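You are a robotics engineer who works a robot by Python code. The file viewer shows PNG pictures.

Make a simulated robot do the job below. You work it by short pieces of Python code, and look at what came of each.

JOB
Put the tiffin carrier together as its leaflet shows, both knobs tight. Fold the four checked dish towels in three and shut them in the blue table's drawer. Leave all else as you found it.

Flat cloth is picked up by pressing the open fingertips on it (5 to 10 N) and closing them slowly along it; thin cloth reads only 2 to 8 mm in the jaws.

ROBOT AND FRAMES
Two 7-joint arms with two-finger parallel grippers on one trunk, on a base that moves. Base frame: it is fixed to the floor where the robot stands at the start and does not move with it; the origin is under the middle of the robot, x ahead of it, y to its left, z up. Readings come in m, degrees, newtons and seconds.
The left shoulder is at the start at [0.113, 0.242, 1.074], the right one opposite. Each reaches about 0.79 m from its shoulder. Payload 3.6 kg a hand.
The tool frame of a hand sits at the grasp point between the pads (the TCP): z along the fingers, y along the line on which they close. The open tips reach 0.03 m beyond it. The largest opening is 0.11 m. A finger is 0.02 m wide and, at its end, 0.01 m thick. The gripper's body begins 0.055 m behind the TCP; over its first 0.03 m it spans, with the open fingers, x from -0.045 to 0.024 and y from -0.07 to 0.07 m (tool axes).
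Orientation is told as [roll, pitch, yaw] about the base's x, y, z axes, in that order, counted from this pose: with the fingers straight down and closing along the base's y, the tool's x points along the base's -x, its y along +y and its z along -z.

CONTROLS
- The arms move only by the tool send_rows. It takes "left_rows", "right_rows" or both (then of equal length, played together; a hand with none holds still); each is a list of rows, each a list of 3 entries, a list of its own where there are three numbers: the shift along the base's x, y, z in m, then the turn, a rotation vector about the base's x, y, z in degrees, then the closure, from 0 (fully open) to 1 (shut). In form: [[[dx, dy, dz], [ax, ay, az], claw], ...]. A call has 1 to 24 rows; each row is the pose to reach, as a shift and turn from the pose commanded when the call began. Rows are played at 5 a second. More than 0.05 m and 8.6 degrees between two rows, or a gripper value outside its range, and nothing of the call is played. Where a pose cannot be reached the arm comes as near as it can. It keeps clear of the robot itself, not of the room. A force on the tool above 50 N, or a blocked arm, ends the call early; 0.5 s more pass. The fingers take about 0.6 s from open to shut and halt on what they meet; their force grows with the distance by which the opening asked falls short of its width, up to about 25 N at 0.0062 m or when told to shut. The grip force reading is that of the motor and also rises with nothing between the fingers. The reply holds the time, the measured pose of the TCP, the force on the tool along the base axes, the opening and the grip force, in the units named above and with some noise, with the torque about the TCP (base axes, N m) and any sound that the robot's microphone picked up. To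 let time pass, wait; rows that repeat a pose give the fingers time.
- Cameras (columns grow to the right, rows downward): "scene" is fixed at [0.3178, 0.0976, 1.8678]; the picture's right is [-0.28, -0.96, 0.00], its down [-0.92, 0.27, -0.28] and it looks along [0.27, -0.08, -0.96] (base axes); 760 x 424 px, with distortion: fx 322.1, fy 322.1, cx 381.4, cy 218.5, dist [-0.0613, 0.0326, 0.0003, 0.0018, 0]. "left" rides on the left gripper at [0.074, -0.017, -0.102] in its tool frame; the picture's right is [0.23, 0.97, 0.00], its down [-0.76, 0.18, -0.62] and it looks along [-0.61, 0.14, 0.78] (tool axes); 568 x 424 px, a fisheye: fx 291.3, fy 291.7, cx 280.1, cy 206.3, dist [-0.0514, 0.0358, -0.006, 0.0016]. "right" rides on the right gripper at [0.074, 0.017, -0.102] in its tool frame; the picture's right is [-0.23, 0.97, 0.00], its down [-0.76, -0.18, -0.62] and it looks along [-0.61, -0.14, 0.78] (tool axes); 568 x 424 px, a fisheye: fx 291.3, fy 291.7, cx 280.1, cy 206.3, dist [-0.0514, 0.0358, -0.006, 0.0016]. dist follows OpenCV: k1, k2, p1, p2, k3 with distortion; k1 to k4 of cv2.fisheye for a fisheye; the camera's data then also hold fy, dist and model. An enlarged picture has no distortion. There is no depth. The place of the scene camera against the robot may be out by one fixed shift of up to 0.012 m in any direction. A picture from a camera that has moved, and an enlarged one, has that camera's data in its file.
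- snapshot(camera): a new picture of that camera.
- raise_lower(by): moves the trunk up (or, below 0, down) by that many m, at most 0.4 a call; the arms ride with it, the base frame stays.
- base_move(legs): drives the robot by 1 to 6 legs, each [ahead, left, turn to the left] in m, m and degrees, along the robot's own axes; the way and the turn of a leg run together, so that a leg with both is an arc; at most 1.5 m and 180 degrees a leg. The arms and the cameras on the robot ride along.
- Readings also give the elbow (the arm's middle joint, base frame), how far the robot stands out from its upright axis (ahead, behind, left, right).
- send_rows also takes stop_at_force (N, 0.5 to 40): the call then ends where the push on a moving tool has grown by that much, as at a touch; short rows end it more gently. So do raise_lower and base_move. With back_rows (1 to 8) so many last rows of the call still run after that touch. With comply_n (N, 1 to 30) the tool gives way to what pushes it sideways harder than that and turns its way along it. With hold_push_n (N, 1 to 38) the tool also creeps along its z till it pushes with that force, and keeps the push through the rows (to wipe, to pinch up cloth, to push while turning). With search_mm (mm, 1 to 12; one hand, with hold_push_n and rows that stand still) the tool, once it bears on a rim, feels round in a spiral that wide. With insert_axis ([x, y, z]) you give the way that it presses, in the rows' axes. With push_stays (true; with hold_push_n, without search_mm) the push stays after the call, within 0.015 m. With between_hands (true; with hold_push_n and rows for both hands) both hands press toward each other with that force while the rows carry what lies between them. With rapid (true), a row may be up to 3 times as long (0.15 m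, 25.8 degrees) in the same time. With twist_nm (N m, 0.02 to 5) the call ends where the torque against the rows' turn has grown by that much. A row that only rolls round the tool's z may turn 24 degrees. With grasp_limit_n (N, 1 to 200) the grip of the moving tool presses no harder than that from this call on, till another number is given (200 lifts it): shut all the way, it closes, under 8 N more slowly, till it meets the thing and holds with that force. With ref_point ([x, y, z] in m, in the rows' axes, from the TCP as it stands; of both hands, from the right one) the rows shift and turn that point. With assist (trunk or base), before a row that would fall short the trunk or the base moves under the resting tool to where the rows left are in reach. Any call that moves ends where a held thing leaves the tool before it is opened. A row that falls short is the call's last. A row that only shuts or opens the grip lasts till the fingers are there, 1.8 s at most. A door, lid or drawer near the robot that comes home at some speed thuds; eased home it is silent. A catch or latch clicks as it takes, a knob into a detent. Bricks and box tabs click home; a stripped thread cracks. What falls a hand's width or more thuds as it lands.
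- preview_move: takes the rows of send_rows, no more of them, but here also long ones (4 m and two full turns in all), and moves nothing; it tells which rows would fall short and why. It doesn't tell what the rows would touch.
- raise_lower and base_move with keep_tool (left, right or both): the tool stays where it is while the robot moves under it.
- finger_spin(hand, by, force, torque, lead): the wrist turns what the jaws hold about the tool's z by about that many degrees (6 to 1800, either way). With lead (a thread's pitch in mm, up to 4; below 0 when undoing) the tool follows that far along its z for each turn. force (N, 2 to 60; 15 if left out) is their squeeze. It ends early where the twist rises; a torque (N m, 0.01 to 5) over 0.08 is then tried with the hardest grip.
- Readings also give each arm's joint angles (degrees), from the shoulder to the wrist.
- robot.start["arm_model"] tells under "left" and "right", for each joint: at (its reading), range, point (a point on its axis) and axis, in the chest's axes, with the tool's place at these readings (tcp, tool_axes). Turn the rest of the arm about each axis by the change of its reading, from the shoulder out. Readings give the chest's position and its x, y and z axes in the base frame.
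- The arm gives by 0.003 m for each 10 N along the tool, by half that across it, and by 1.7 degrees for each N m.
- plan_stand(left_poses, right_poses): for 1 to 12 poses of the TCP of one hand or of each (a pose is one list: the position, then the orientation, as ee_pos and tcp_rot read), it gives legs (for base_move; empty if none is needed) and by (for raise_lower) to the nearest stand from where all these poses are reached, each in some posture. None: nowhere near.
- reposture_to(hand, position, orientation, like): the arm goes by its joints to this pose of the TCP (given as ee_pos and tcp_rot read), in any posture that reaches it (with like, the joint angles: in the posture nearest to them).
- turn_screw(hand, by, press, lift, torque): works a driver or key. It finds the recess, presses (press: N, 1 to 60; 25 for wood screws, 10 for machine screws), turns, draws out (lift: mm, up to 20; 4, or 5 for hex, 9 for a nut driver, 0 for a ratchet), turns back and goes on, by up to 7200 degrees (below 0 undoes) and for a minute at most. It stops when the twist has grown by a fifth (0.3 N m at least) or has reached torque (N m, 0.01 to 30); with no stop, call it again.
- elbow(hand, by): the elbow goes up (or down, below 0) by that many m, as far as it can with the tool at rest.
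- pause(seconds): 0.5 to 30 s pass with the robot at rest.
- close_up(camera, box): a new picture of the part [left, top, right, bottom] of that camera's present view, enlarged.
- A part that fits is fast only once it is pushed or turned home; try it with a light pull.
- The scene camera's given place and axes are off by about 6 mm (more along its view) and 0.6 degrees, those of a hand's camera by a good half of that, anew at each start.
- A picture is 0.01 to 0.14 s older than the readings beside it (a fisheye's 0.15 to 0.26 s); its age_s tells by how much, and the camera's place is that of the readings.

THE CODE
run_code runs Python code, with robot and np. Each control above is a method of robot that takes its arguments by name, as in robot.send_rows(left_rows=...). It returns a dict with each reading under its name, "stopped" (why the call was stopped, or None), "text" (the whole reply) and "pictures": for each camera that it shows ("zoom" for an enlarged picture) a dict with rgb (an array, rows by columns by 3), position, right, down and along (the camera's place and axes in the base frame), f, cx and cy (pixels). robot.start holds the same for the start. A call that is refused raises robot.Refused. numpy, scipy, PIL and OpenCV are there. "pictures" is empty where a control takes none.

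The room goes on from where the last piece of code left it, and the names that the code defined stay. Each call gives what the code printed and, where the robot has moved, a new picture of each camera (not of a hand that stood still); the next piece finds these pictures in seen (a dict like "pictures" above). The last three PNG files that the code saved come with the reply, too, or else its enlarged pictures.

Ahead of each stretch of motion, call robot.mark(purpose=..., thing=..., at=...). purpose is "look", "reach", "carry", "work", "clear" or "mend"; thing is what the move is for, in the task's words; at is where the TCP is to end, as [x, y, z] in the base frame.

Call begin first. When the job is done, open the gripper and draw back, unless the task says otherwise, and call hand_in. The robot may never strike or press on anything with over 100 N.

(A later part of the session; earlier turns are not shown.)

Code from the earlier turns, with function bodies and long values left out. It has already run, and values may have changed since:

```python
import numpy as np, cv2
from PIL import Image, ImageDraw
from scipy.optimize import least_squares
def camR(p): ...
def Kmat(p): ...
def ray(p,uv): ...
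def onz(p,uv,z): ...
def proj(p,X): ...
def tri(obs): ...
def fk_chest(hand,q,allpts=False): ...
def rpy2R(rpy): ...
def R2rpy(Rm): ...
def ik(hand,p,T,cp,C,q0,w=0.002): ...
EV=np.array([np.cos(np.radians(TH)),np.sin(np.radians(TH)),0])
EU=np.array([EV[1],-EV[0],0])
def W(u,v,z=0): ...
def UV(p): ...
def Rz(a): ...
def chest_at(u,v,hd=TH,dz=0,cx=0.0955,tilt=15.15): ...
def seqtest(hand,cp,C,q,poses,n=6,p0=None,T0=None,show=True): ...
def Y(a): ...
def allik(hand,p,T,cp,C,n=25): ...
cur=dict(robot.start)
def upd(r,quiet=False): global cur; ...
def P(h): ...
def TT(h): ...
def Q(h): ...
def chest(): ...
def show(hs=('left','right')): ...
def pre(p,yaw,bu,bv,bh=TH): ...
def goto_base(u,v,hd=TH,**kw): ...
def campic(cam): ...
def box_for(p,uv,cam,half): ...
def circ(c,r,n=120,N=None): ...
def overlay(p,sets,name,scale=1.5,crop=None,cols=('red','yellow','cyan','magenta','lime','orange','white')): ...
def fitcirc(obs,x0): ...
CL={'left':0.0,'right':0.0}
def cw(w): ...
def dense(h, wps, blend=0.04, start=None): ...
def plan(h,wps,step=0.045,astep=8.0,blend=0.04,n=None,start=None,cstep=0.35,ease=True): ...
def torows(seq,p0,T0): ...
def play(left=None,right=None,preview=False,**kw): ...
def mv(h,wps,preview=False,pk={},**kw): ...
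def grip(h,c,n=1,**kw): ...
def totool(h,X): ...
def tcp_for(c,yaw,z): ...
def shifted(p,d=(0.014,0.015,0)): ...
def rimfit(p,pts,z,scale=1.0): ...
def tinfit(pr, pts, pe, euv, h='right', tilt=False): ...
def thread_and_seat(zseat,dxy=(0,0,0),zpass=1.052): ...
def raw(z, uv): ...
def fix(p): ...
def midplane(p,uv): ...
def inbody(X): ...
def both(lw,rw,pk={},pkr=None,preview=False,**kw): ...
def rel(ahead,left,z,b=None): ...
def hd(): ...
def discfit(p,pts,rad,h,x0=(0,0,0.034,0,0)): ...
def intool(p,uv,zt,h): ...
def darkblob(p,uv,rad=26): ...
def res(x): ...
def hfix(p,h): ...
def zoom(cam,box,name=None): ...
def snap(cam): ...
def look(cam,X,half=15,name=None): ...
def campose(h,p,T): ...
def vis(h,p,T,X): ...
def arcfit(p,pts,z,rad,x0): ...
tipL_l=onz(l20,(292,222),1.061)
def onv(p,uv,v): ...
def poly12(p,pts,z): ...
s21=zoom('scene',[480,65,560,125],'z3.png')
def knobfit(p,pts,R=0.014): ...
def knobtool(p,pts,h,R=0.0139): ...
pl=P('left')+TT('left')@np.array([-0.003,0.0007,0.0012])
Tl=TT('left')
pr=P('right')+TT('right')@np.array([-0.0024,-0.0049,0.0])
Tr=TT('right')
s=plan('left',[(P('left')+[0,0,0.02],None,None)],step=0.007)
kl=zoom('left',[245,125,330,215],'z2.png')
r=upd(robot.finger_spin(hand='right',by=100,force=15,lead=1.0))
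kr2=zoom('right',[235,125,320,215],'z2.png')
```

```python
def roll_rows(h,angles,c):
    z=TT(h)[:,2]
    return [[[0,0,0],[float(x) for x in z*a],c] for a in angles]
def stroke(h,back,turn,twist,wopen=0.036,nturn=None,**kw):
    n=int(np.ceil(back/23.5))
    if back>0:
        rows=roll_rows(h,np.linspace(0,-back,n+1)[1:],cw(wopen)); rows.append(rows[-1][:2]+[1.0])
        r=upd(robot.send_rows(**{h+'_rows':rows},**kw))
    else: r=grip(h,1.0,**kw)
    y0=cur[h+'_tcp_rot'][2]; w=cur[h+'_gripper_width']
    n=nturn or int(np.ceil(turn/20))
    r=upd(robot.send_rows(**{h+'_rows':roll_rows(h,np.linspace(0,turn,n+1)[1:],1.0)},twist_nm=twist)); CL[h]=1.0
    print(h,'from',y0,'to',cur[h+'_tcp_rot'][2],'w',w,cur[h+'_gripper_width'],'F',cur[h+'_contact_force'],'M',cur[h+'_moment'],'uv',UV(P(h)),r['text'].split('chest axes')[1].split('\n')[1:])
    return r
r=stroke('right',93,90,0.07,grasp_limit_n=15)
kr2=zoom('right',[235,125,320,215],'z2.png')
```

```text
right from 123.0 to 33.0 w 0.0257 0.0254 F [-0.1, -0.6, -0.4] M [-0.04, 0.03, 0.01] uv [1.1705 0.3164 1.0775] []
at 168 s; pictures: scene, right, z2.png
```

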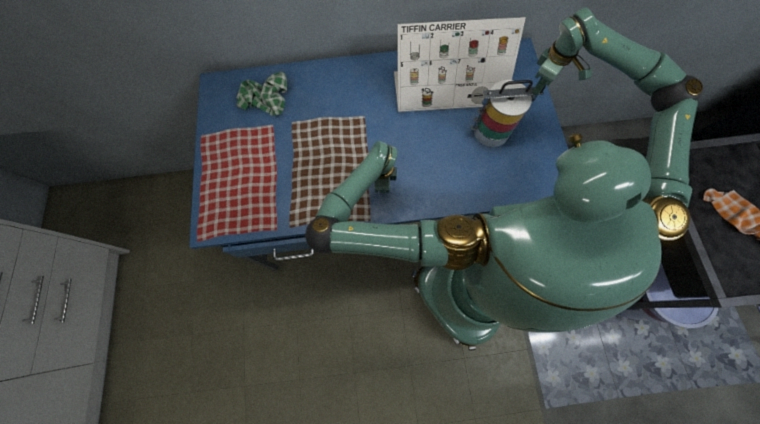

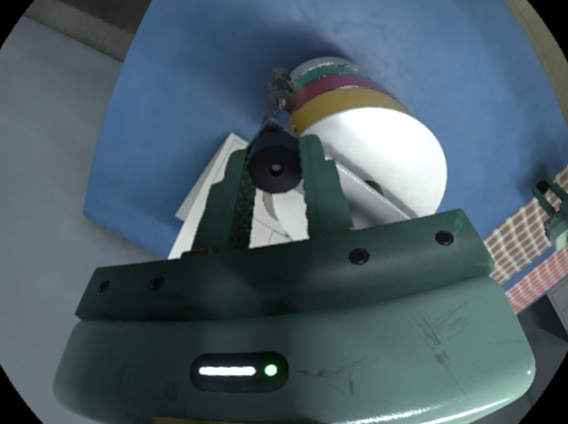

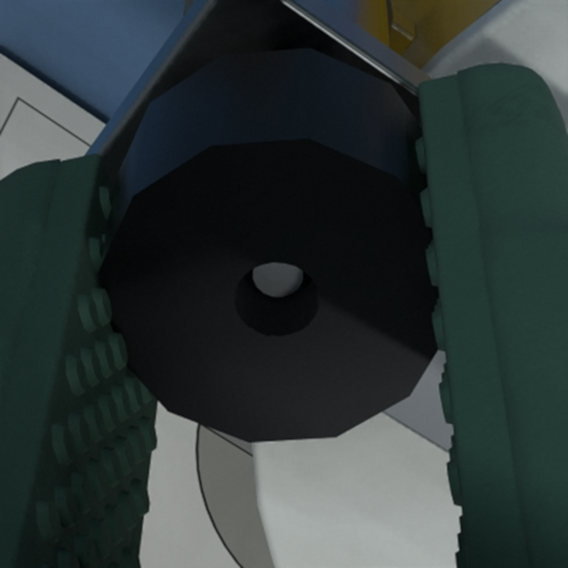

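```python
def stroke(h,back,turn,twist,wopen=0.036,nturn=None,dz=0.0,**kw):
    n=int(np.ceil(back/23.5))
    if back>0:
        rows=[[[0,0,0],[0,0,0],cw(wopen)]]
        if dz: rows.append([[0,0,dz],[0,0,0],cw(wopen)])
        rr=roll_rows(h,np.linspace(0,-back,n+1)[1:],cw(wopen))
        for x in rr: x[0]=[0,0,dz]
        rows+=rr; rows.append(rows[-1][:2]+[1.0])
        r=upd(robot.send_rows(**{h+'_rows':rows},**kw))
    else: r=grip(h,1.0,**kw)
    y0=cur[h+'_tcp_rot'][2]; w=cur[h+'_gripper_width']
    n=nturn or int(np.ceil(turn/20))
    r=upd(robot.send_rows(**{h+'_rows':roll_rows(h,np.linspace(0,turn,n+1)[1:],1.0)},twist_nm=twist)); CL[h]=1.0
    print(h,'from',y0,'to',cur[h+'_tcp_rot'][2],'w',w,cur[h+'_gripper_width'],'F',cur[h+'_contact_force'],'M',cur[h+'_moment'],'uv',UV(P(h)),r['text'].split('chest axes')[1].split('\n')[1:])
    return r
for i in range(3):
    r=stroke('right',90,90,0.07)
    if r['stopped']: break
kr2=zoom('right',[235,125,320,215],'z2.png')
s23=zoom('scene',[480,65,560,125],'z3.png')
```

```text
right from 123.1 to 32.8 w 0.0254 0.0254 F [-0.8, -1.6, -0.5] M [-0.09, 0.01, 0.03] uv [1.1704 0.3169 1.0785] []
right from 123.2 to 32.7 w 0.0254 0.0254 F [-0.8, -1.3, -0.5] M [-0.02, 0.02, 0.04] uv [1.1705 0.3171 1.0787] []
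right from 122.9 to 32.8 w 0.0254 0.0254 F [-0.1, -1.9, -0.5] M [-0.09, 0.03, -0.01] uv [1.1701 0.3162 1.0781] []
at 180 s; pictures: scene, z2.png, z3.png
```

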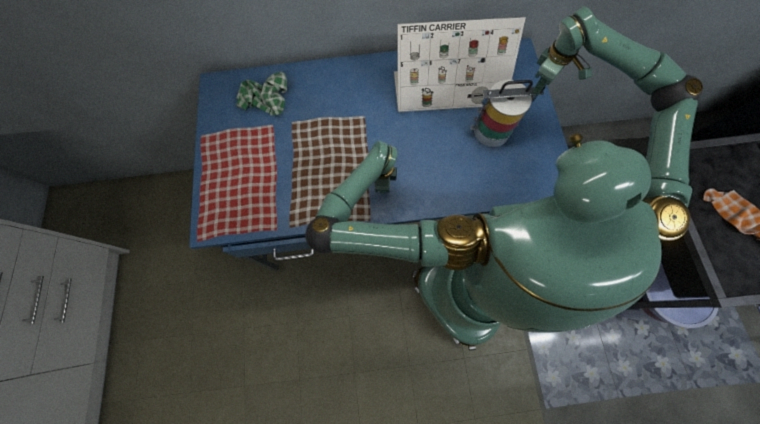

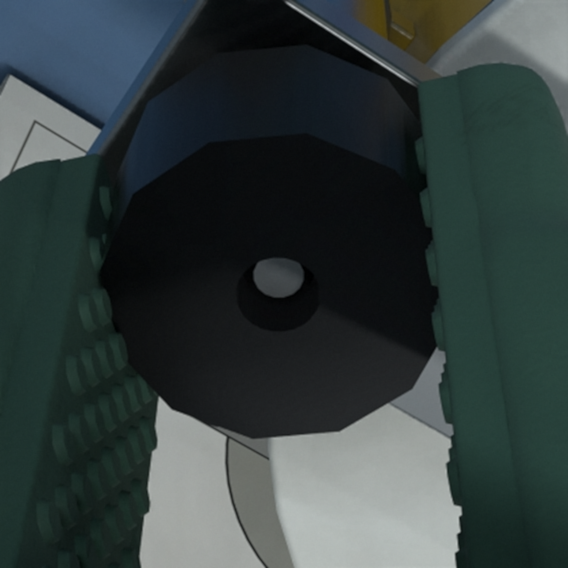

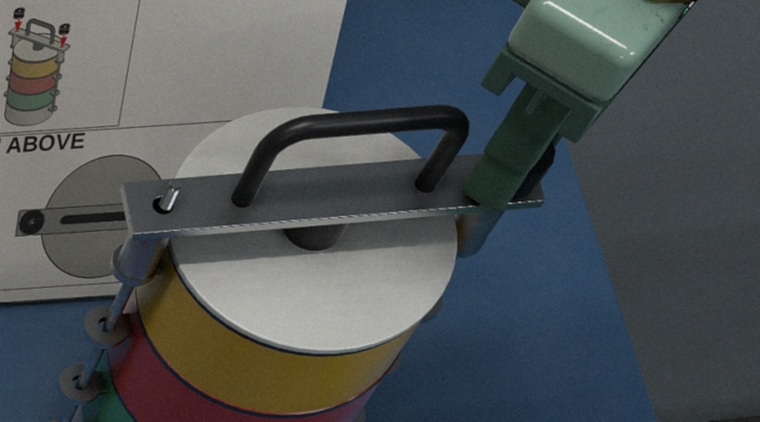

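```python
for i in range(4):
    r=stroke('right',90,90,0.07)
    if r['stopped']: break
kr2=zoom('right',[235,125,320,215],'z2.png')
s23=zoom('scene',[480,65,560,125],'z3.png')
```

```text
right from 123.1 to 32.7 w 0.0254 0.0254 F [0.2, -2.2, -0.5] M [-0.05, 0.05, 0.0] uv [1.1705 0.3163 1.0786] []
right from 123.2 to 32.8 w 0.0254 0.0254 F [0.4, -1.4, -0.5] M [0.0, 0.06, 0.01] uv [1.1708 0.3162 1.0782] []
right from 123.1 to 33.1 w 0.0254 0.0254 F [-0.4, -1.4, -0.7] M [-0.01, 0.05, 0.03] uv [1.1706 0.3171 1.078 ] []
right from 122.8 to 32.8 w 0.0254 0.0254 F [0.1, -1.7, -0.4] M [0.01, -0.01, 0.04] uv [1.171  0.3166 1.0784] []
at 197 s; pictures: scene, z2.png, z3.png
```

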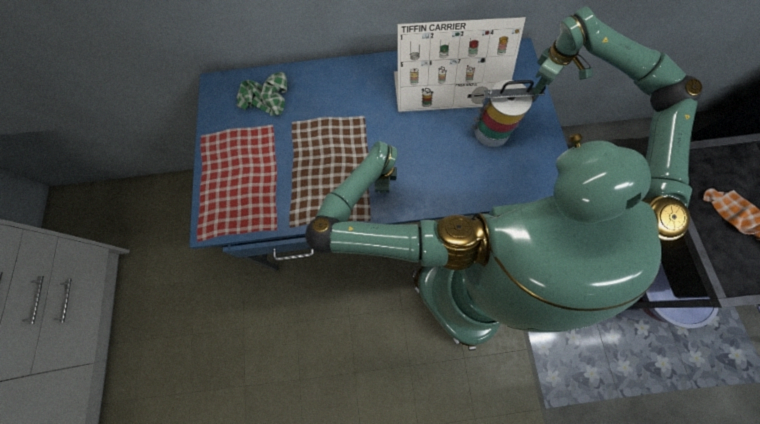

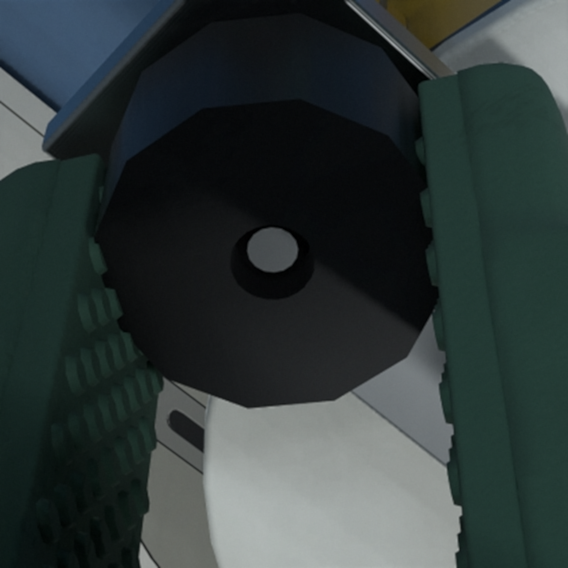

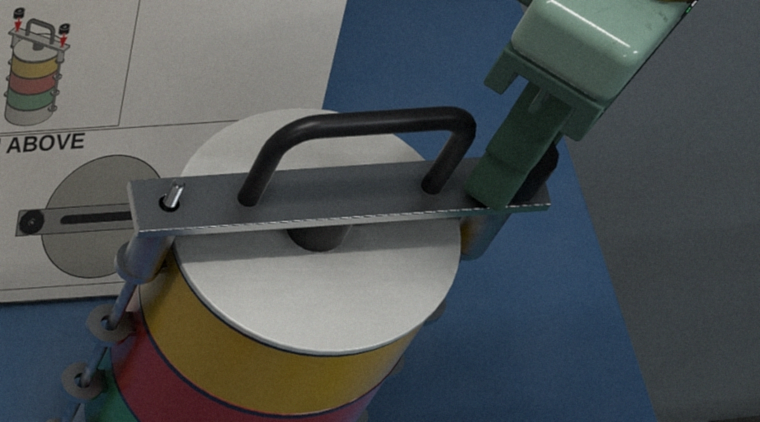

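```python
print(knobtool(kr2,[(201,108),(300,99),(388,135),(407,356),(335,400),(248,407),(165,385),(128,162)],'right'))
d=TT('right')@np.array([0.0012,0,0])
r=upd(robot.send_rows(right_rows=[[[0,0,0],[0,0,0],cw(0.036)],[[float(d[0]),float(d[1]),-0.0005],[0,0,0],cw(0.036)]]))
for i in range(4):
    r=stroke('right',90,90,0.07)
    if r['stopped']: break
kr2=zoom('right',[235,125,320,215],'z2.png')
s23=zoom('scene',[480,65,560,125],'z3.png')
```

```text
(array([ 0.003 , -0.0008,  0.0204]), np.float64(-8.001974278068683), np.float64(0.0004186572153711734))
right from 123.0 to 32.8 w 0.0254 0.0254 F [-0.3, -1.6, -0.3] M [0.01, -0.03, 0.01] uv [1.1712 0.3157 1.0775] []
right from 123.0 to 32.9 w 0.0254 0.0254 F [-0.1, -1.7, -0.6] M [0.02, 0.17, 0.04] uv [1.1714 0.3157 1.0776] []
STOPPED: stopped in row 3 (right hand): the torque grew by the amount asked; the commanded pose is now the measured one
right from 122.7 to 100.6 w 0.0254 0.0254 F [0.4, -1.4, -0.5] M [0.03, -0.02, -0.03] uv [1.1715 0.316  1.0773] ['stopped in row 3 (right hand): the torque grew by the amount asked; the commanded pose is now the measured one']
at 209 s; pictures: scene, right, z2.png, z3.png
```

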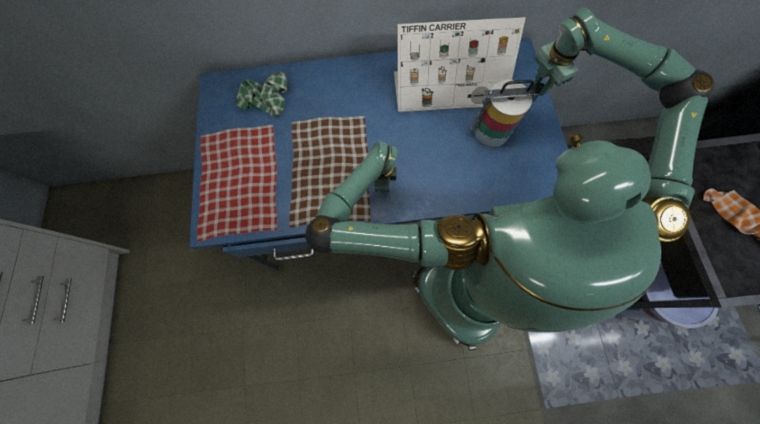

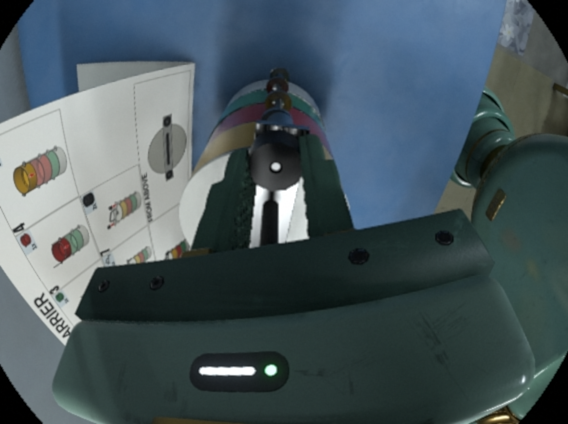

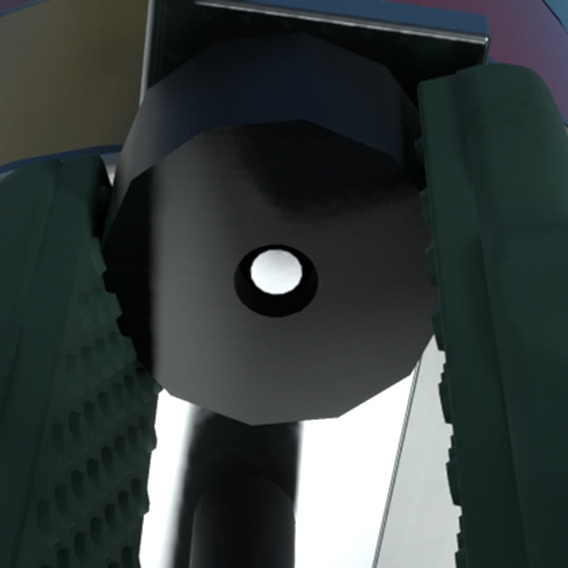

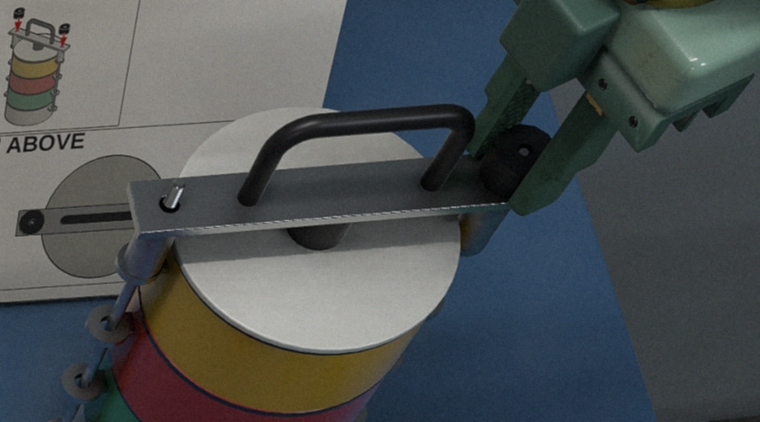

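```python
dS=onz(s23,(177,187),1.0525)-onz(s21,(185,193),1.0525); print(dS)
tipL_now=tipL_l+dS
hl=np.r_[tipL_now[:2],1.124]
robot.mark(purpose='carry',thing='left knob',at=list(hl-[0,0,0.035]))
lw=[(P('left')+[0,0,0.08],None,None),(W(0.88,0.25,1.135),Y(-95),None),(hl,Y(-90),None)]
mv('left',lw+[(hl-[0,0,0.04],None,None)],preview=True)
s=plan('left',lw,blend=0.06,step=0.032); r=play(left=s+[s[-1]]*2); show()
kl2=zoom('left',[235,75,345,205],'z1.png')
s22=zoom('scene',[475,70,525,110],'z3.png')
```

```text
[0.004  0.0022 0.    ]
PREVIEW every row is in reach
  >> left joints allow a turn about the tool's z of: [290.0, -80.0]
left p [ 0.8534 -0.3924  1.124 ] uv [1.0206 0.3153 1.124 ] rot [0.2, 0.1, -90.2] F [-0.3, 0.3, 0.0] M [-0.04, -0.02, 0.0] w 0.0252 g 15.0 q [ 114.    6.  -80.   64. -133.  134.  110.] el [0.8  0.15 1.23]
right p [ 0.8292 -0.5414  1.0772] uv [1.1716 0.3158 1.0772] rot [0.1, 0.6, 100.6] F [0.2, -1.2, -0.5] M [0.05, 0.03, -0.02] w 0.0254 g 13.9 q [ 118.   25.  -97.   81. -112.  115.   87.] el [1.39 0.13 1.24]
t 212.9 base [0.3083, -0.321, -9.8] [ 1.0392 -0.2341] chest [0.3697, -0.3315, 1.1583] tilt 10.1
at 213 s; pictures: scene, left, z1.png, z3.png
```

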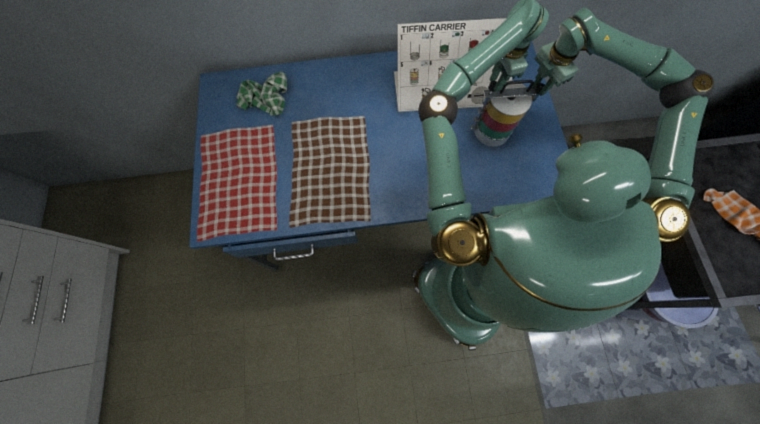

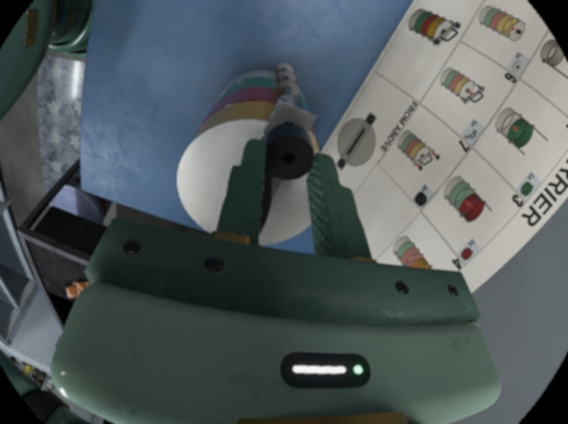

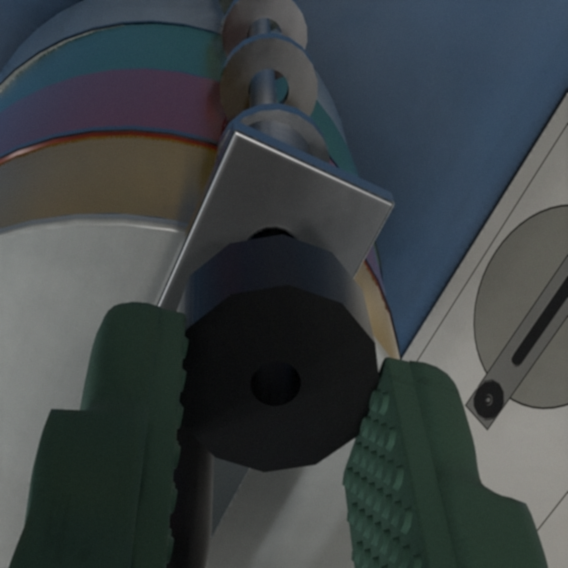

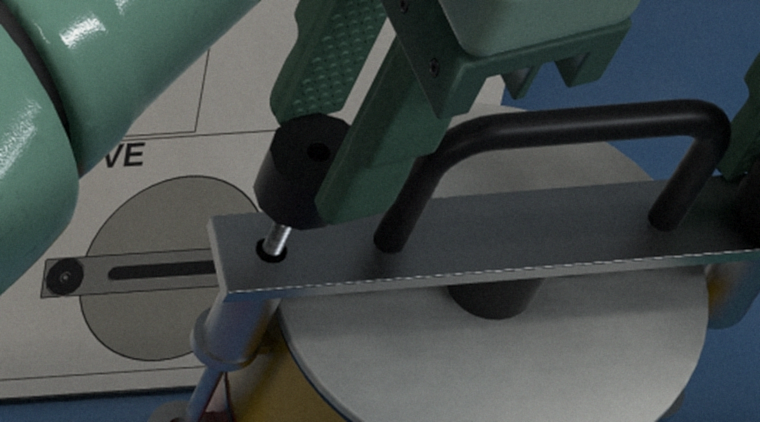

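```python
kl3=zoom('left',[255,112,325,190],'z1.png')
r25=zoom('right',[150,110,260,260],'z2.png')
kk,e1=tri([(kl2,(275,384)),(s22,(318,152))]); print('knob top',UV(kk),e1,totool('left',kk))
```

```text
knob top [1.0173 0.3161 1.0897] [0.0036959632518577747, 0.0036959632518578337] [0.0031 0.0012 0.0343]
at 213 s; pictures: z1.png, z2.png
```

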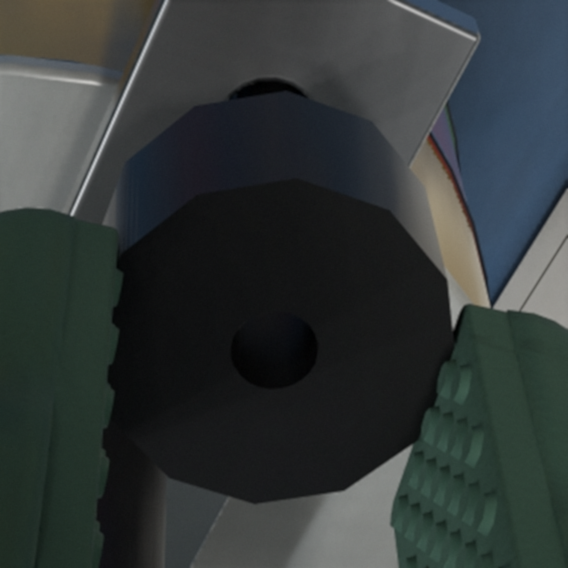

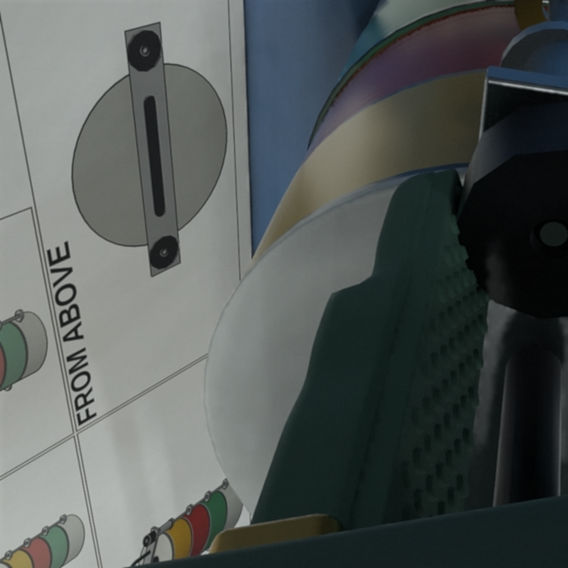

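```python
pts=[(195,196),(295,179),(389,211),(447,281),(415,441),(343,491),(255,503),(169,477)]
k,a,e=knobtool(kl3,pts,'left'); print(k,a,e); print(discfit(kl3,pts,0.0139,'left',(0,0,0.028,0,0)))
kb=knobtool(kl3,[(127,160),(193,108),(283,93),(372,122),(424,185)],'left'); print('bottom',kb)
kw_=P('left')+TT('left')@k; print('knob',UV(kw_))
# plate: end corners and edges give its height
for z in (1.043,1.047,1.051):
    c1=onz(kl2,(236,133),z);c2=onz(kl2,(393,204),z); 
    h_,e=arcfit(kl3,[(229,98),(245,83),(268,76),(295,83),(309,98)],z,0.005,tipL_now[:2]); print(z,'width',np.linalg.norm(c1-c2),'hole',UV(h_),e)
print('rods',UV(onz(kl2,(266,86),0.958)),UV(onz(kl2,(265,29),0.909)))
print('scene: rod line', [UV(onz(s22,(271,251),z)) for z in (1.04,)], 'knob top',[UV(onz(s22,(318,152),z)) for z in (1.08,1.085,1.09)])
```

```text
[0.0003 0.0005 0.032 ] -7.86503294184945 0.0001211442187288251
(array([0.    , 0.0006, 0.0325]), array([-0.6725, -0.9404]), np.float64(6.870067892840968e-05))
bottom (array([0.0004, 0.0002, 0.047 ]), np.float64(-8.37788435082682), np.float64(7.752443014911667e-05))
knob [1.0202 0.3159 1.092 ]
1.043 width 0.027777560125847995 hole [1.0231 0.318  1.043 ] 0.00018475735790883518
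1.047 width 0.027168204811834743 hole [1.0217 0.3173 1.047 ] 0.00020637897271102556
1.051 width 0.026558849497821488 hole [1.0203 0.3166 1.051 ] 0.00022632136155932916
rods [1.0201 0.3174 0.958 ] [1.0198 0.318  0.909 ]
scene: rod line [array([1.0165, 0.3197, 1.04  ])] knob top [array([1.0181, 0.3222, 1.08  ]), array([1.0155, 0.3184, 1.085 ]), array([1.013 , 0.3146, 1.09  ])]
at 213 s; pictures: none, as the robot has not moved
```

```python
p=P('left')+0.0002*EU+0.0007*EV; a=p.copy(); a[2]-=0.003; p[2]=1.094
r=mv('left',[(a,None,None),(p,None,None)],pk=dict(step=0.003,blend=0),stop_at_force=2.5); show()
kl3=zoom('left',[245,112,330,205],'z1.png')
s22=zoom('scene',[475,70,525,110],'z3.png')
```

```text
STOPPED: stopped in row 7 (left hand): the force on the tool changed by as much as was asked; the commanded pose now lies on the row's line, as far along as the tool got
  >> left joints allow a turn about the tool's z of: [290.0, -70.0]
  >> stopped in row 7 (left hand): the force on the tool changed by as much as was asked; the commanded pose now lies on the row's line, as far along as the tool got
left p [ 0.8541 -0.3934  1.1103] uv [1.0215 0.3162 1.1103] rot [0.2, 0.1, -90.2] F [-0.1, 0.0, 0.2] M [0.0, -0.01, 0.01] w 0.0252 g 14.9 q [ 112.    6.  -80.   65. -133.  133.  111.] el [0.79 0.15 1.22]
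right p [ 0.8293 -0.5416  1.0771] uv [1.1717 0.3159 1.0771] rot [0.1, 0.5, 100.7] F [0.3, -1.0, -0.6] M [0.04, 0.02, -0.02] w 0.0254 g 14.3 q [ 118.   25.  -97.   81. -112.  115.   87.] el [1.39 0.13 1.24]
t 214.8 base [0.3083, -0.3211, -9.8] [ 1.0393 -0.2341] chest [0.3698, -0.3317, 1.1583] tilt 10.1
at 215 s; pictures: scene, left, z1.png, z3.png
```

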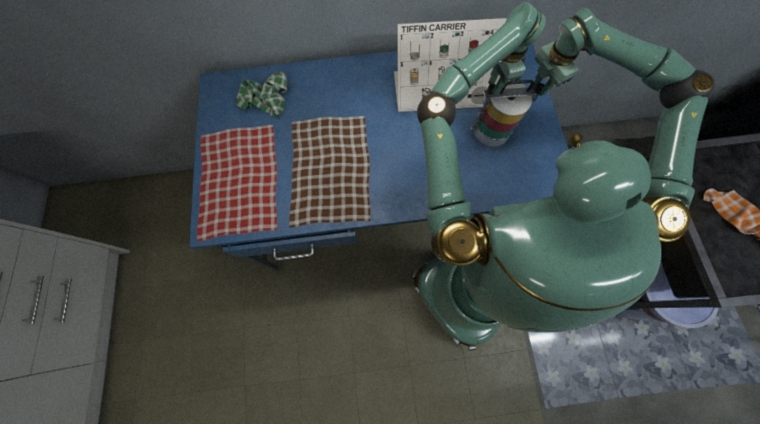

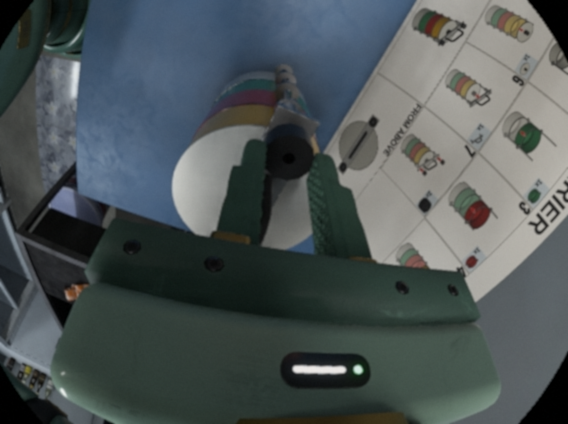

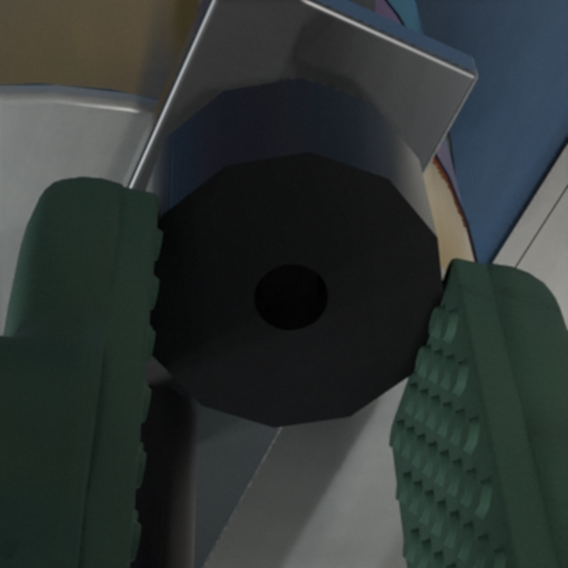

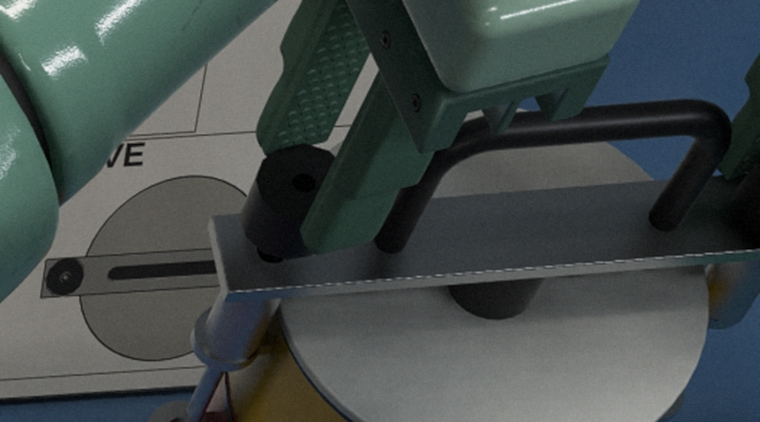

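```python
def crop(p,box,scale,name,gain=1.0):
    im=Image.fromarray(np.clip(p['rgb'].astype(float)*gain,0,255).astype(np.uint8)).crop(box); im=im.resize((im.width*scale,im.height*scale),Image.BICUBIC); im.save(name)
crop(s23,(145,165,205,225),10,'z1.png',1.6)
s25=zoom('scene',[486,82,500,96]); print(s25['f'],s23['f'])
c=proj(s25,onz(s22,(290,205),1.06)).astype(int); print(c)
crop(s25,(c[0]-100,c[1]-100,c[0]+100,c[1]+100),4,'z2.png',3.0)
crop(kl3,(100,0,500,440),2,'z3.png',2.5)
```

```text
4800.5 2167.1
[355 215]
at 215 s; pictures: z1.png, z2.png, z3.png
```

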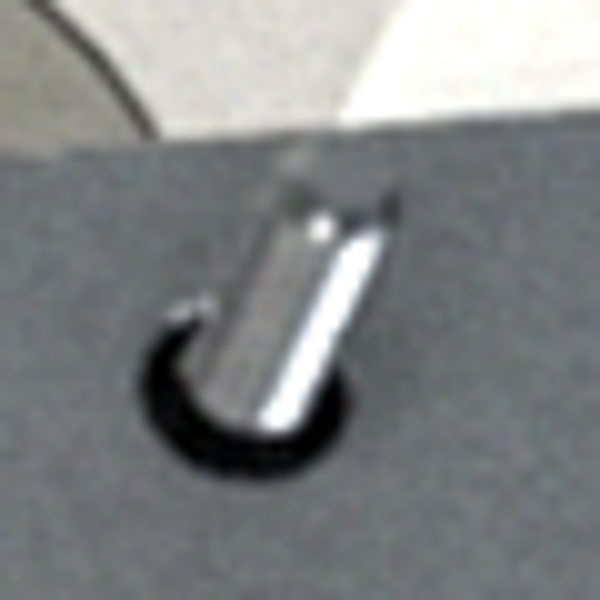

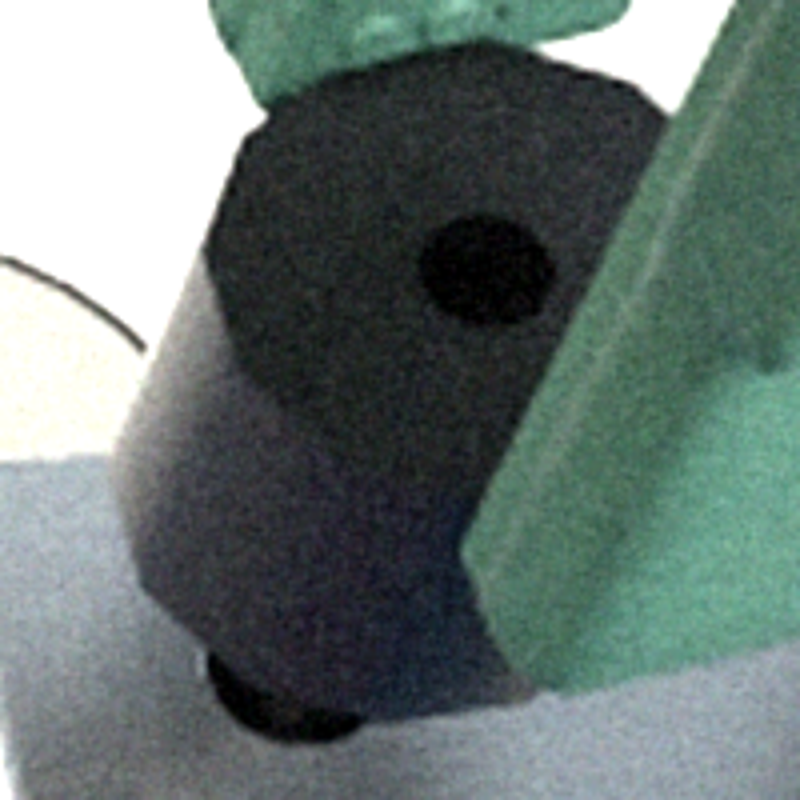

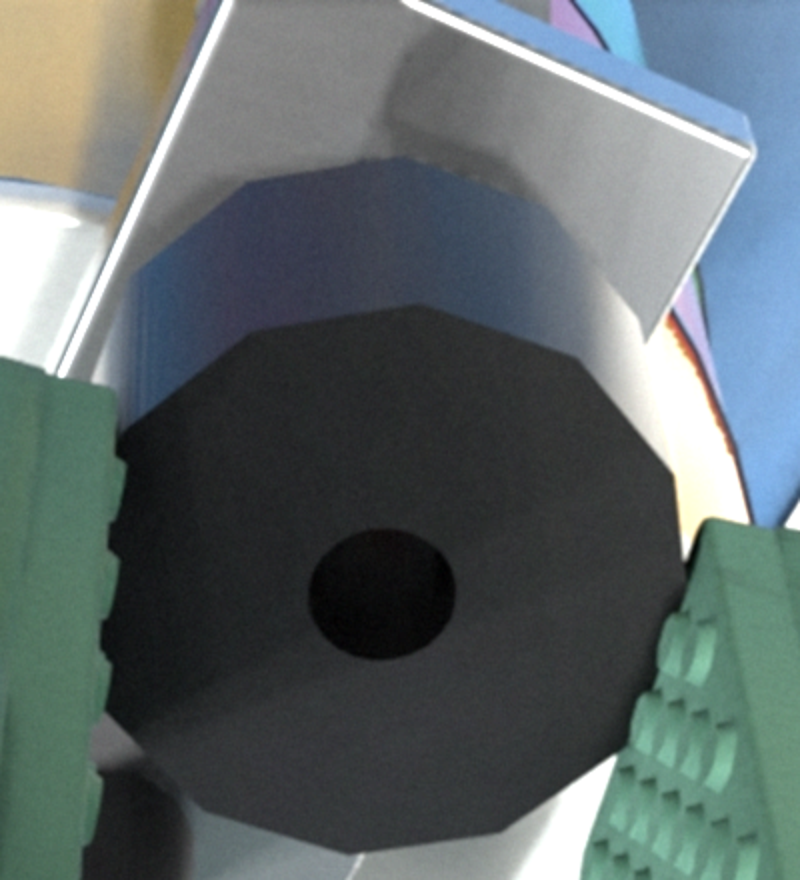

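```python
zp=1.040
print('hole s23',UV(onz(s23,(169.2,203.3),zp)),'hole s25',UV(onz(s25,(327.5,282.5),zp)))
for h_ in (0.013,0.014,0.015):
    t=UV(onz(s23,(178.7,182.3),zp+h_))
    for kh in (0.015,0.016): 
        k_=UV(onz(s25,(376.25,181.75),zp+h_+kh)); print(h_,kh,'tip',t,'tip-knob',(t-k_)[:2])
pts=np.array([(248,335),(418,305),(577,358),(675,477),(500,832),(355,853),(203,810)])/2+[99.75,-0.25]
k,a,e=knobtool(kl3,pts,'left'); kw_=P('left')+TT('left')@k; print(k,UV(kw_),e)
zt=kw_[2]-0.0155-0.014
for z in (zt-0.001,zt,zt+0.001):
    c2=onz(kl3,(753/2+100,155/2),z); e1=onz(kl3,(228/2+100,0),z); e2=onz(kl3,(60/2+100,372/2),z); d=(e2-e1)/np.linalg.norm(e2-e1); n=np.array([-d[1],d[0],0]); w=(c2-e1)@n
    c2o=onz(kl2,(393,204),z); h_,e=arcfit(kl2,[(251,238),(260,230),(272,227),(284,230),(293,237)],z,0.005,tipL_now[:2])
    print(z,'width',w,'hole',UV(h_+c2-c2o)[:2],'minus knob',(UV(h_+c2-c2o)-UV(kw_))[:2])
```

```text
hole s23 [1.0168 0.3207 1.04  ] hole s25 [1.0165 0.32   1.04  ]
0.013 0.015 tip [1.0172 0.3216 1.053 ] tip-knob [-0.0006 -0.    ]
0.013 0.016 tip [1.0172 0.3216 1.053 ] tip-knob [-0.0001  0.0007]
0.014 0.015 tip [1.0167 0.3209 1.054 ] tip-knob [-0.0006 -0.    ]
0.014 0.016 tip [1.0167 0.3209 1.054 ] tip-knob [-0.      0.0007]
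0.015 0.015 tip [1.0162 0.3201 1.055 ] tip-knob [-0.0005 -0.    ]
0.015 0.016 tip [1.0162 0.3201 1.055 ] tip-knob [-0.      0.0007]
[0.0006 0.0008 0.0319] [1.0206 0.3169 1.0784] 0.0001244046260589788
1.0478657392407278 width 0.027184980177528472 hole [1.0215 0.3177] minus knob [0.0009 0.0007]
1.0488657392407277 width 0.02701888886264782 hole [1.0211 0.3175] minus knob [0.0005 0.0005]
1.0498657392407276 width 0.02685279754776703 hole [1.0208 0.3173] minus knob [0.0001 0.0003]
at 215 s; pictures: none, as the robot has not moved
```

```python
robot.mark(purpose='work',thing='left knob',at=list(P('left')-[0,0,0.011]))
c0=0.0005*EV
rows=[[[float(x) for x in c0*0.5],[0,0,0],1.0],[[float(x) for x in c0],[0,0,0],1.0],[[float(x) for x in c0],[0,0,0],1.0]]
for i in range(12):
    a=np.radians(60*i); rad=0.0003+0.00005*i
    rows.append([[float(x) for x in c0+rad*(np.cos(a)*EU+np.sin(a)*EV)],[0,0,0],1.0])
rows.append([[float(x) for x in c0],[0,0,0],1.0])
r=upd(robot.send_rows(left_rows=rows,hold_push_n=2.5)); print(r['text'].split('chest axes')[1].split('\n')[1:]); show()
kl3=zoom('left',[245,112,330,205]); crop(kl3,(0,0,568,568),1,'z1.png',2.0)
s22=zoom('scene',[475,70,525,110],'z3.png')
```

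```text
[]
left p [ 0.8548 -0.3932  1.1011] uv [1.0212 0.3168 1.1011] rot [0.2, 0.1, -90.2] F [0.7, -1.0, -0.4] M [0.03, 0.01, 0.0] w 0.0252 g 14.7 q [ 110.    6.  -80.   66. -133.  132.  112.] el [0.79 0.15 1.22]
right p [ 0.8294 -0.5415  1.0771] uv [1.1716 0.316  1.0771] rot [0.1, 0.5, 100.7] F [0.2, 0.1, -0.6] M [0.05, -0.02, 0.04] w 0.0254 g 14.2 q [ 118.   25.  -97.   81. -112.  115.   87.] el [1.39 0.13 1.24]
t 218.2 base [0.3083, -0.3211, -9.8] [ 1.0393 -0.2341] chest [0.3699, -0.3317, 1.1583] tilt 10.1
at 218 s; pictures: scene, left, z1.png, z3.png
```

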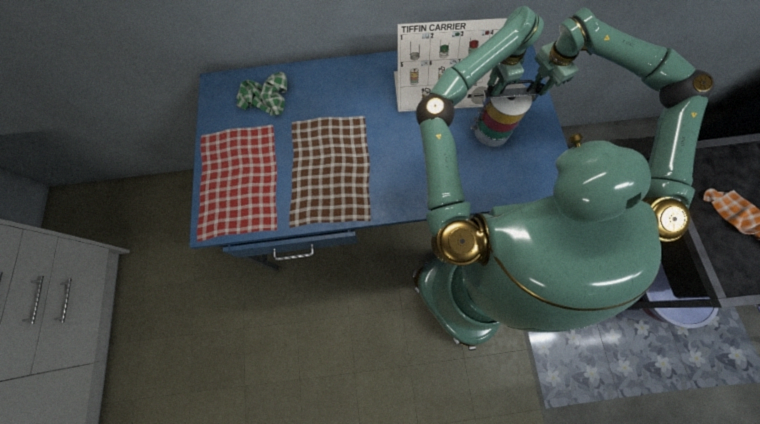

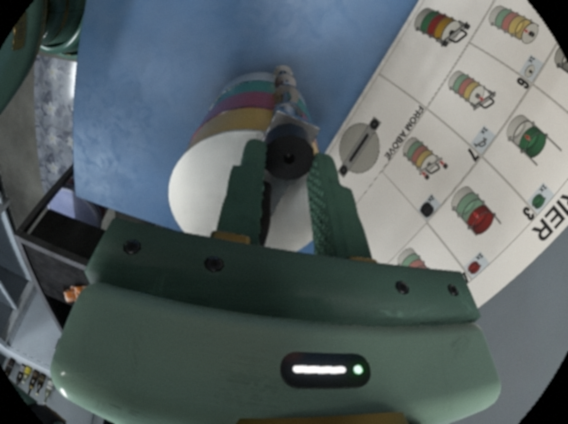

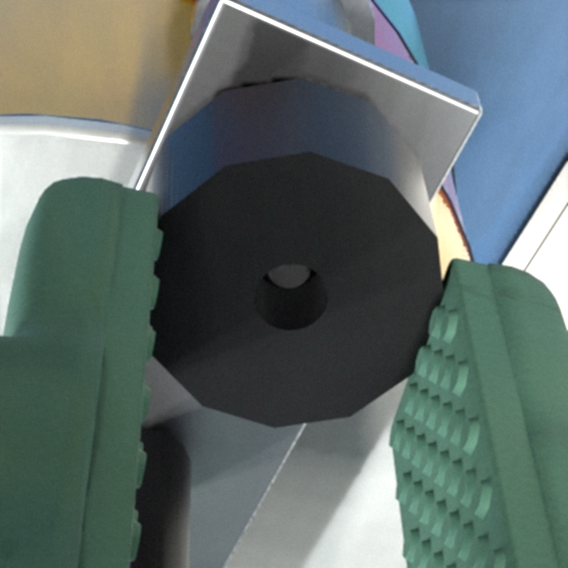

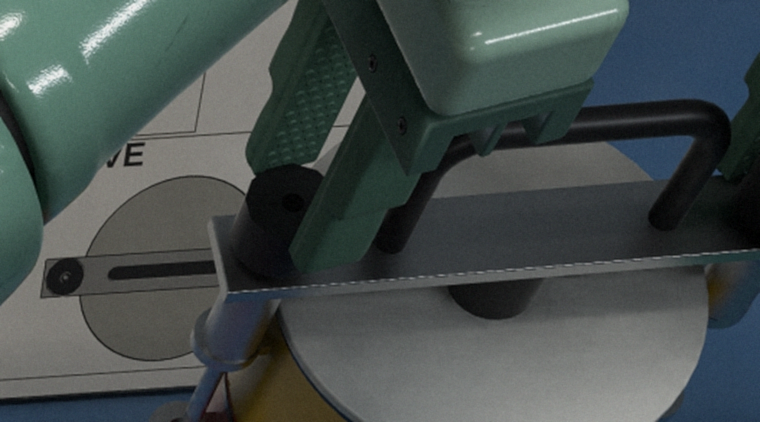

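```python
rows=[[[0,0,0],[0,0,0],1.0]]*3+roll_rows('left',[8,16,24,32,40,48],1.0)
r=upd(robot.send_rows(left_rows=rows,hold_push_n=4)); print(r['text'].split('chest axes')[1].split('\n')[1:]); show()
kl3=zoom('left',[245,112,330,205]); crop(kl3,(0,0,568,568),1,'z1.png',2.0)
s22=zoom('scene',[475,70,525,110],'z3.png')
```

```text
[]
left p [ 0.8543 -0.3924  1.0986] uv [1.0205 0.3162 1.0986] rot [-0.3, -0.1, -137.8] F [-2.2, 1.5, 3.4] M [0.06, 0.07, 0.04] w 0.0252 g 15.0 q [ 114.    7.  -86.   66. -124.  126.   68.] el [0.79 0.15 1.23]
right p [ 0.8286 -0.5408  1.0771] uv [1.1711 0.3151 1.0771] rot [0.2, 0.4, 100.6] F [0.3, 1.3, -0.5] M [0.12, 0.06, -0.07] w 0.0254 g 14.2 q [ 118.   25.  -97.   81. -112.  115.   87.] el [1.39 0.13 1.24]
t 220.4 base [0.3083, -0.321, -9.8] [ 1.0392 -0.2341] chest [0.3692, -0.3312, 1.1584] tilt 10.0
at 220 s; pictures: scene, left, z1.png, z3.png
```

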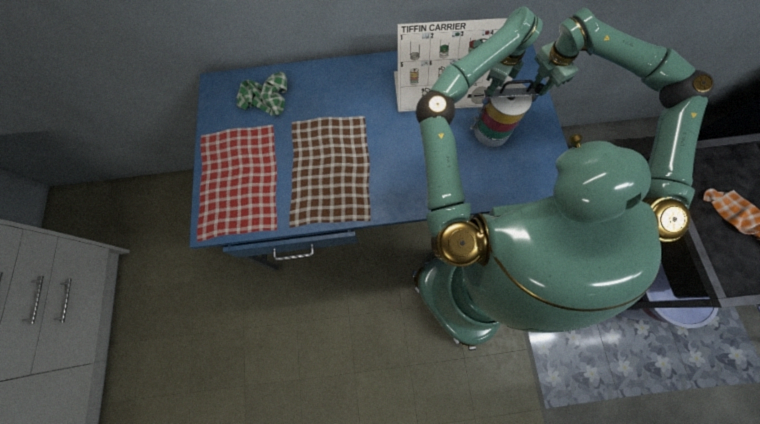

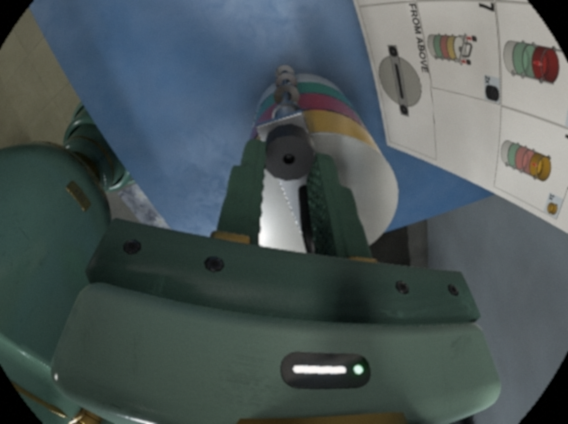

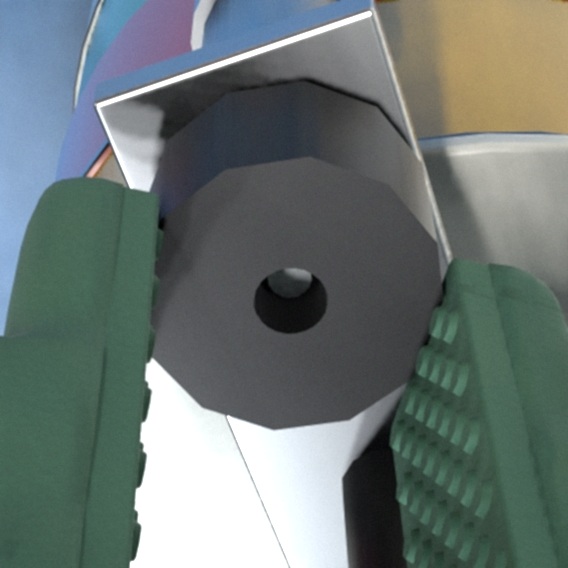

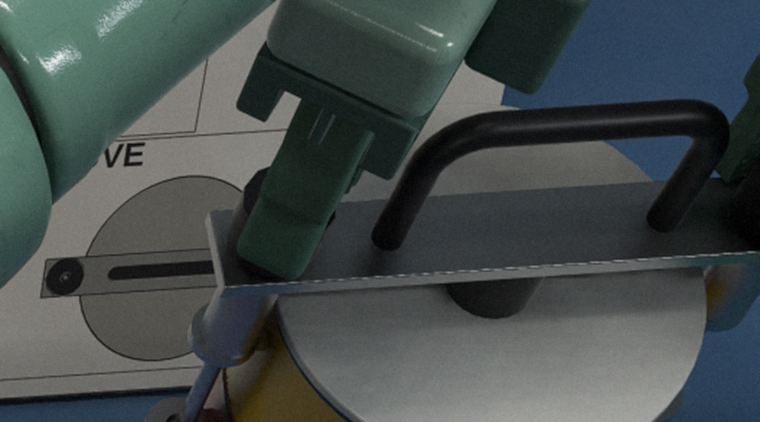

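```python
print(robot.preview_move(left_rows=[[[0,0,-0.011],[0,0,a],0.67] for a in (0,20,40,60,86)])['text'])
r=stroke('left',86,90,0.08,dz=-0.011)
kl3=zoom('left',[245,112,330,215]); crop(kl3,(0,0,568,568),1,'z1.png',2.0)
show()
```

```text
every row is in reach
left from -51.9 to -141.9 w 0.0254 0.0254 F [-0.6, 1.6, 0.3] M [0.07, 0.01, 0.01] uv [1.0204 0.3169 1.0862] []
left p [ 0.855  -0.3925  1.0862] uv [1.0204 0.3169 1.0862] rot [-0.7, 0.2, -141.9] F [-0.6, 1.6, 0.3] M [0.07, 0.01, 0.01] w 0.0254 g 14.5 q [ 113.    7.  -88.   66. -122.  123.   65.] el [0.79 0.15 1.23]
right p [ 0.8289 -0.5411  1.0774] uv [1.1713 0.3154 1.0774] rot [0.3, 0.4, 100.6] F [-0.5, 0.9, -0.4] M [0.11, 0.13, 0.0] w 0.0254 g 14.1 q [ 118.   25.  -97.   81. -112.  115.   87.] el [1.39 0.13 1.24]
t 225.7 base [0.3083, -0.321, -9.8] [ 1.0392 -0.2341] chest [0.3697, -0.3314, 1.1581] tilt 10.1
at 226 s; pictures: scene, left, z1.png
```

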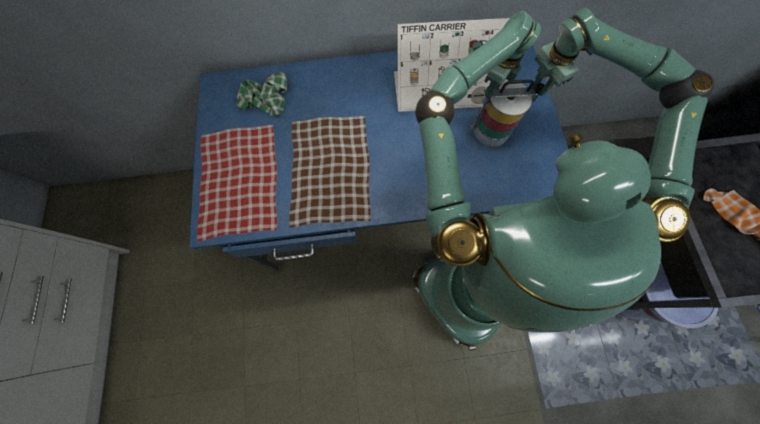

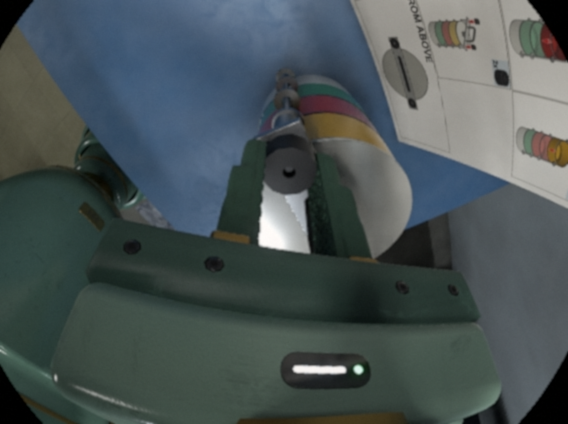

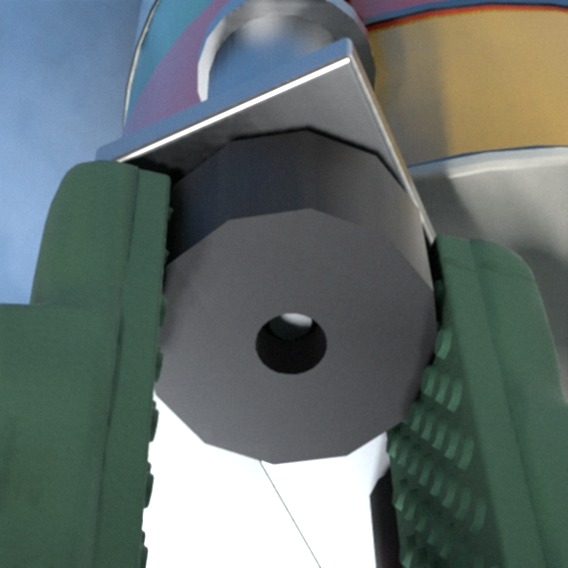

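```python
for i in range(6):
    r=stroke('left',90,90,0.08)
    if r['stopped']: break
kl3=zoom('left',[245,112,330,215]); crop(kl3,(0,0,568,568),1,'z1.png',2.0)
show()
```

```text
left from -51.7 to -142.0 w 0.0254 0.0254 F [-0.6, 0.3, 1.5] M [-0.04, 0.01, 0.03] uv [1.0202 0.3161 1.086 ] []
left from -52.0 to -142.0 w 0.0254 0.0254 F [-0.2, 0.6, -2.1] M [0.03, 0.03, 0.03] uv [1.0207 0.3171 1.0861] []
left from -51.8 to -142.2 w 0.0254 0.0254 F [0.6, 3.0, 0.0] M [0.05, 0.02, 0.04] uv [1.0204 0.3164 1.0866] []
left from -52.0 to -142.2 w 0.0254 0.0254 F [-0.3, 3.5, -0.1] M [0.01, 0.01, 0.03] uv [1.0205 0.3166 1.0866] []
left from -51.8 to -142.0 w 0.0254 0.0254 F [-0.1, 2.7, -0.1] M [0.05, 0.07, 0.04] uv [1.0205 0.3168 1.087 ] []
left from -52.0 to -142.1 w 0.0254 0.0254 F [-0.4, 2.4, 0.0] M [0.05, 0.07, 0.04] uv [1.0205 0.3167 1.0866] []
left p [ 0.8548 -0.3925  1.0866] uv [1.0205 0.3167 1.0866] rot [-0.7, 0.0, -142.1] F [-0.4, 2.4, 0.0] M [0.05, 0.07, 0.04] w 0.0254 g 14.8 q [ 114.    7.  -89.   66. -121.  122.   65.] el [0.79 0.15 1.23]
right p [ 0.8289 -0.5412  1.0773] uv [1.1714 0.3155 1.0773] rot [0.3, 0.5, 100.6] F [-0.5, -0.4, -0.2] M [0.01, 0.15, -0.05] w 0.0254 g 14.4 q [ 118.   25.  -97.   81. -112.  115.   87.] el [1.39 0.13 1.24]
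t 251.1 base [0.3083, -0.321, -9.8] [ 1.0392 -0.2341] chest [0.3695, -0.3311, 1.1583] tilt 10.1
at 251 s; pictures: scene, z1.png
```

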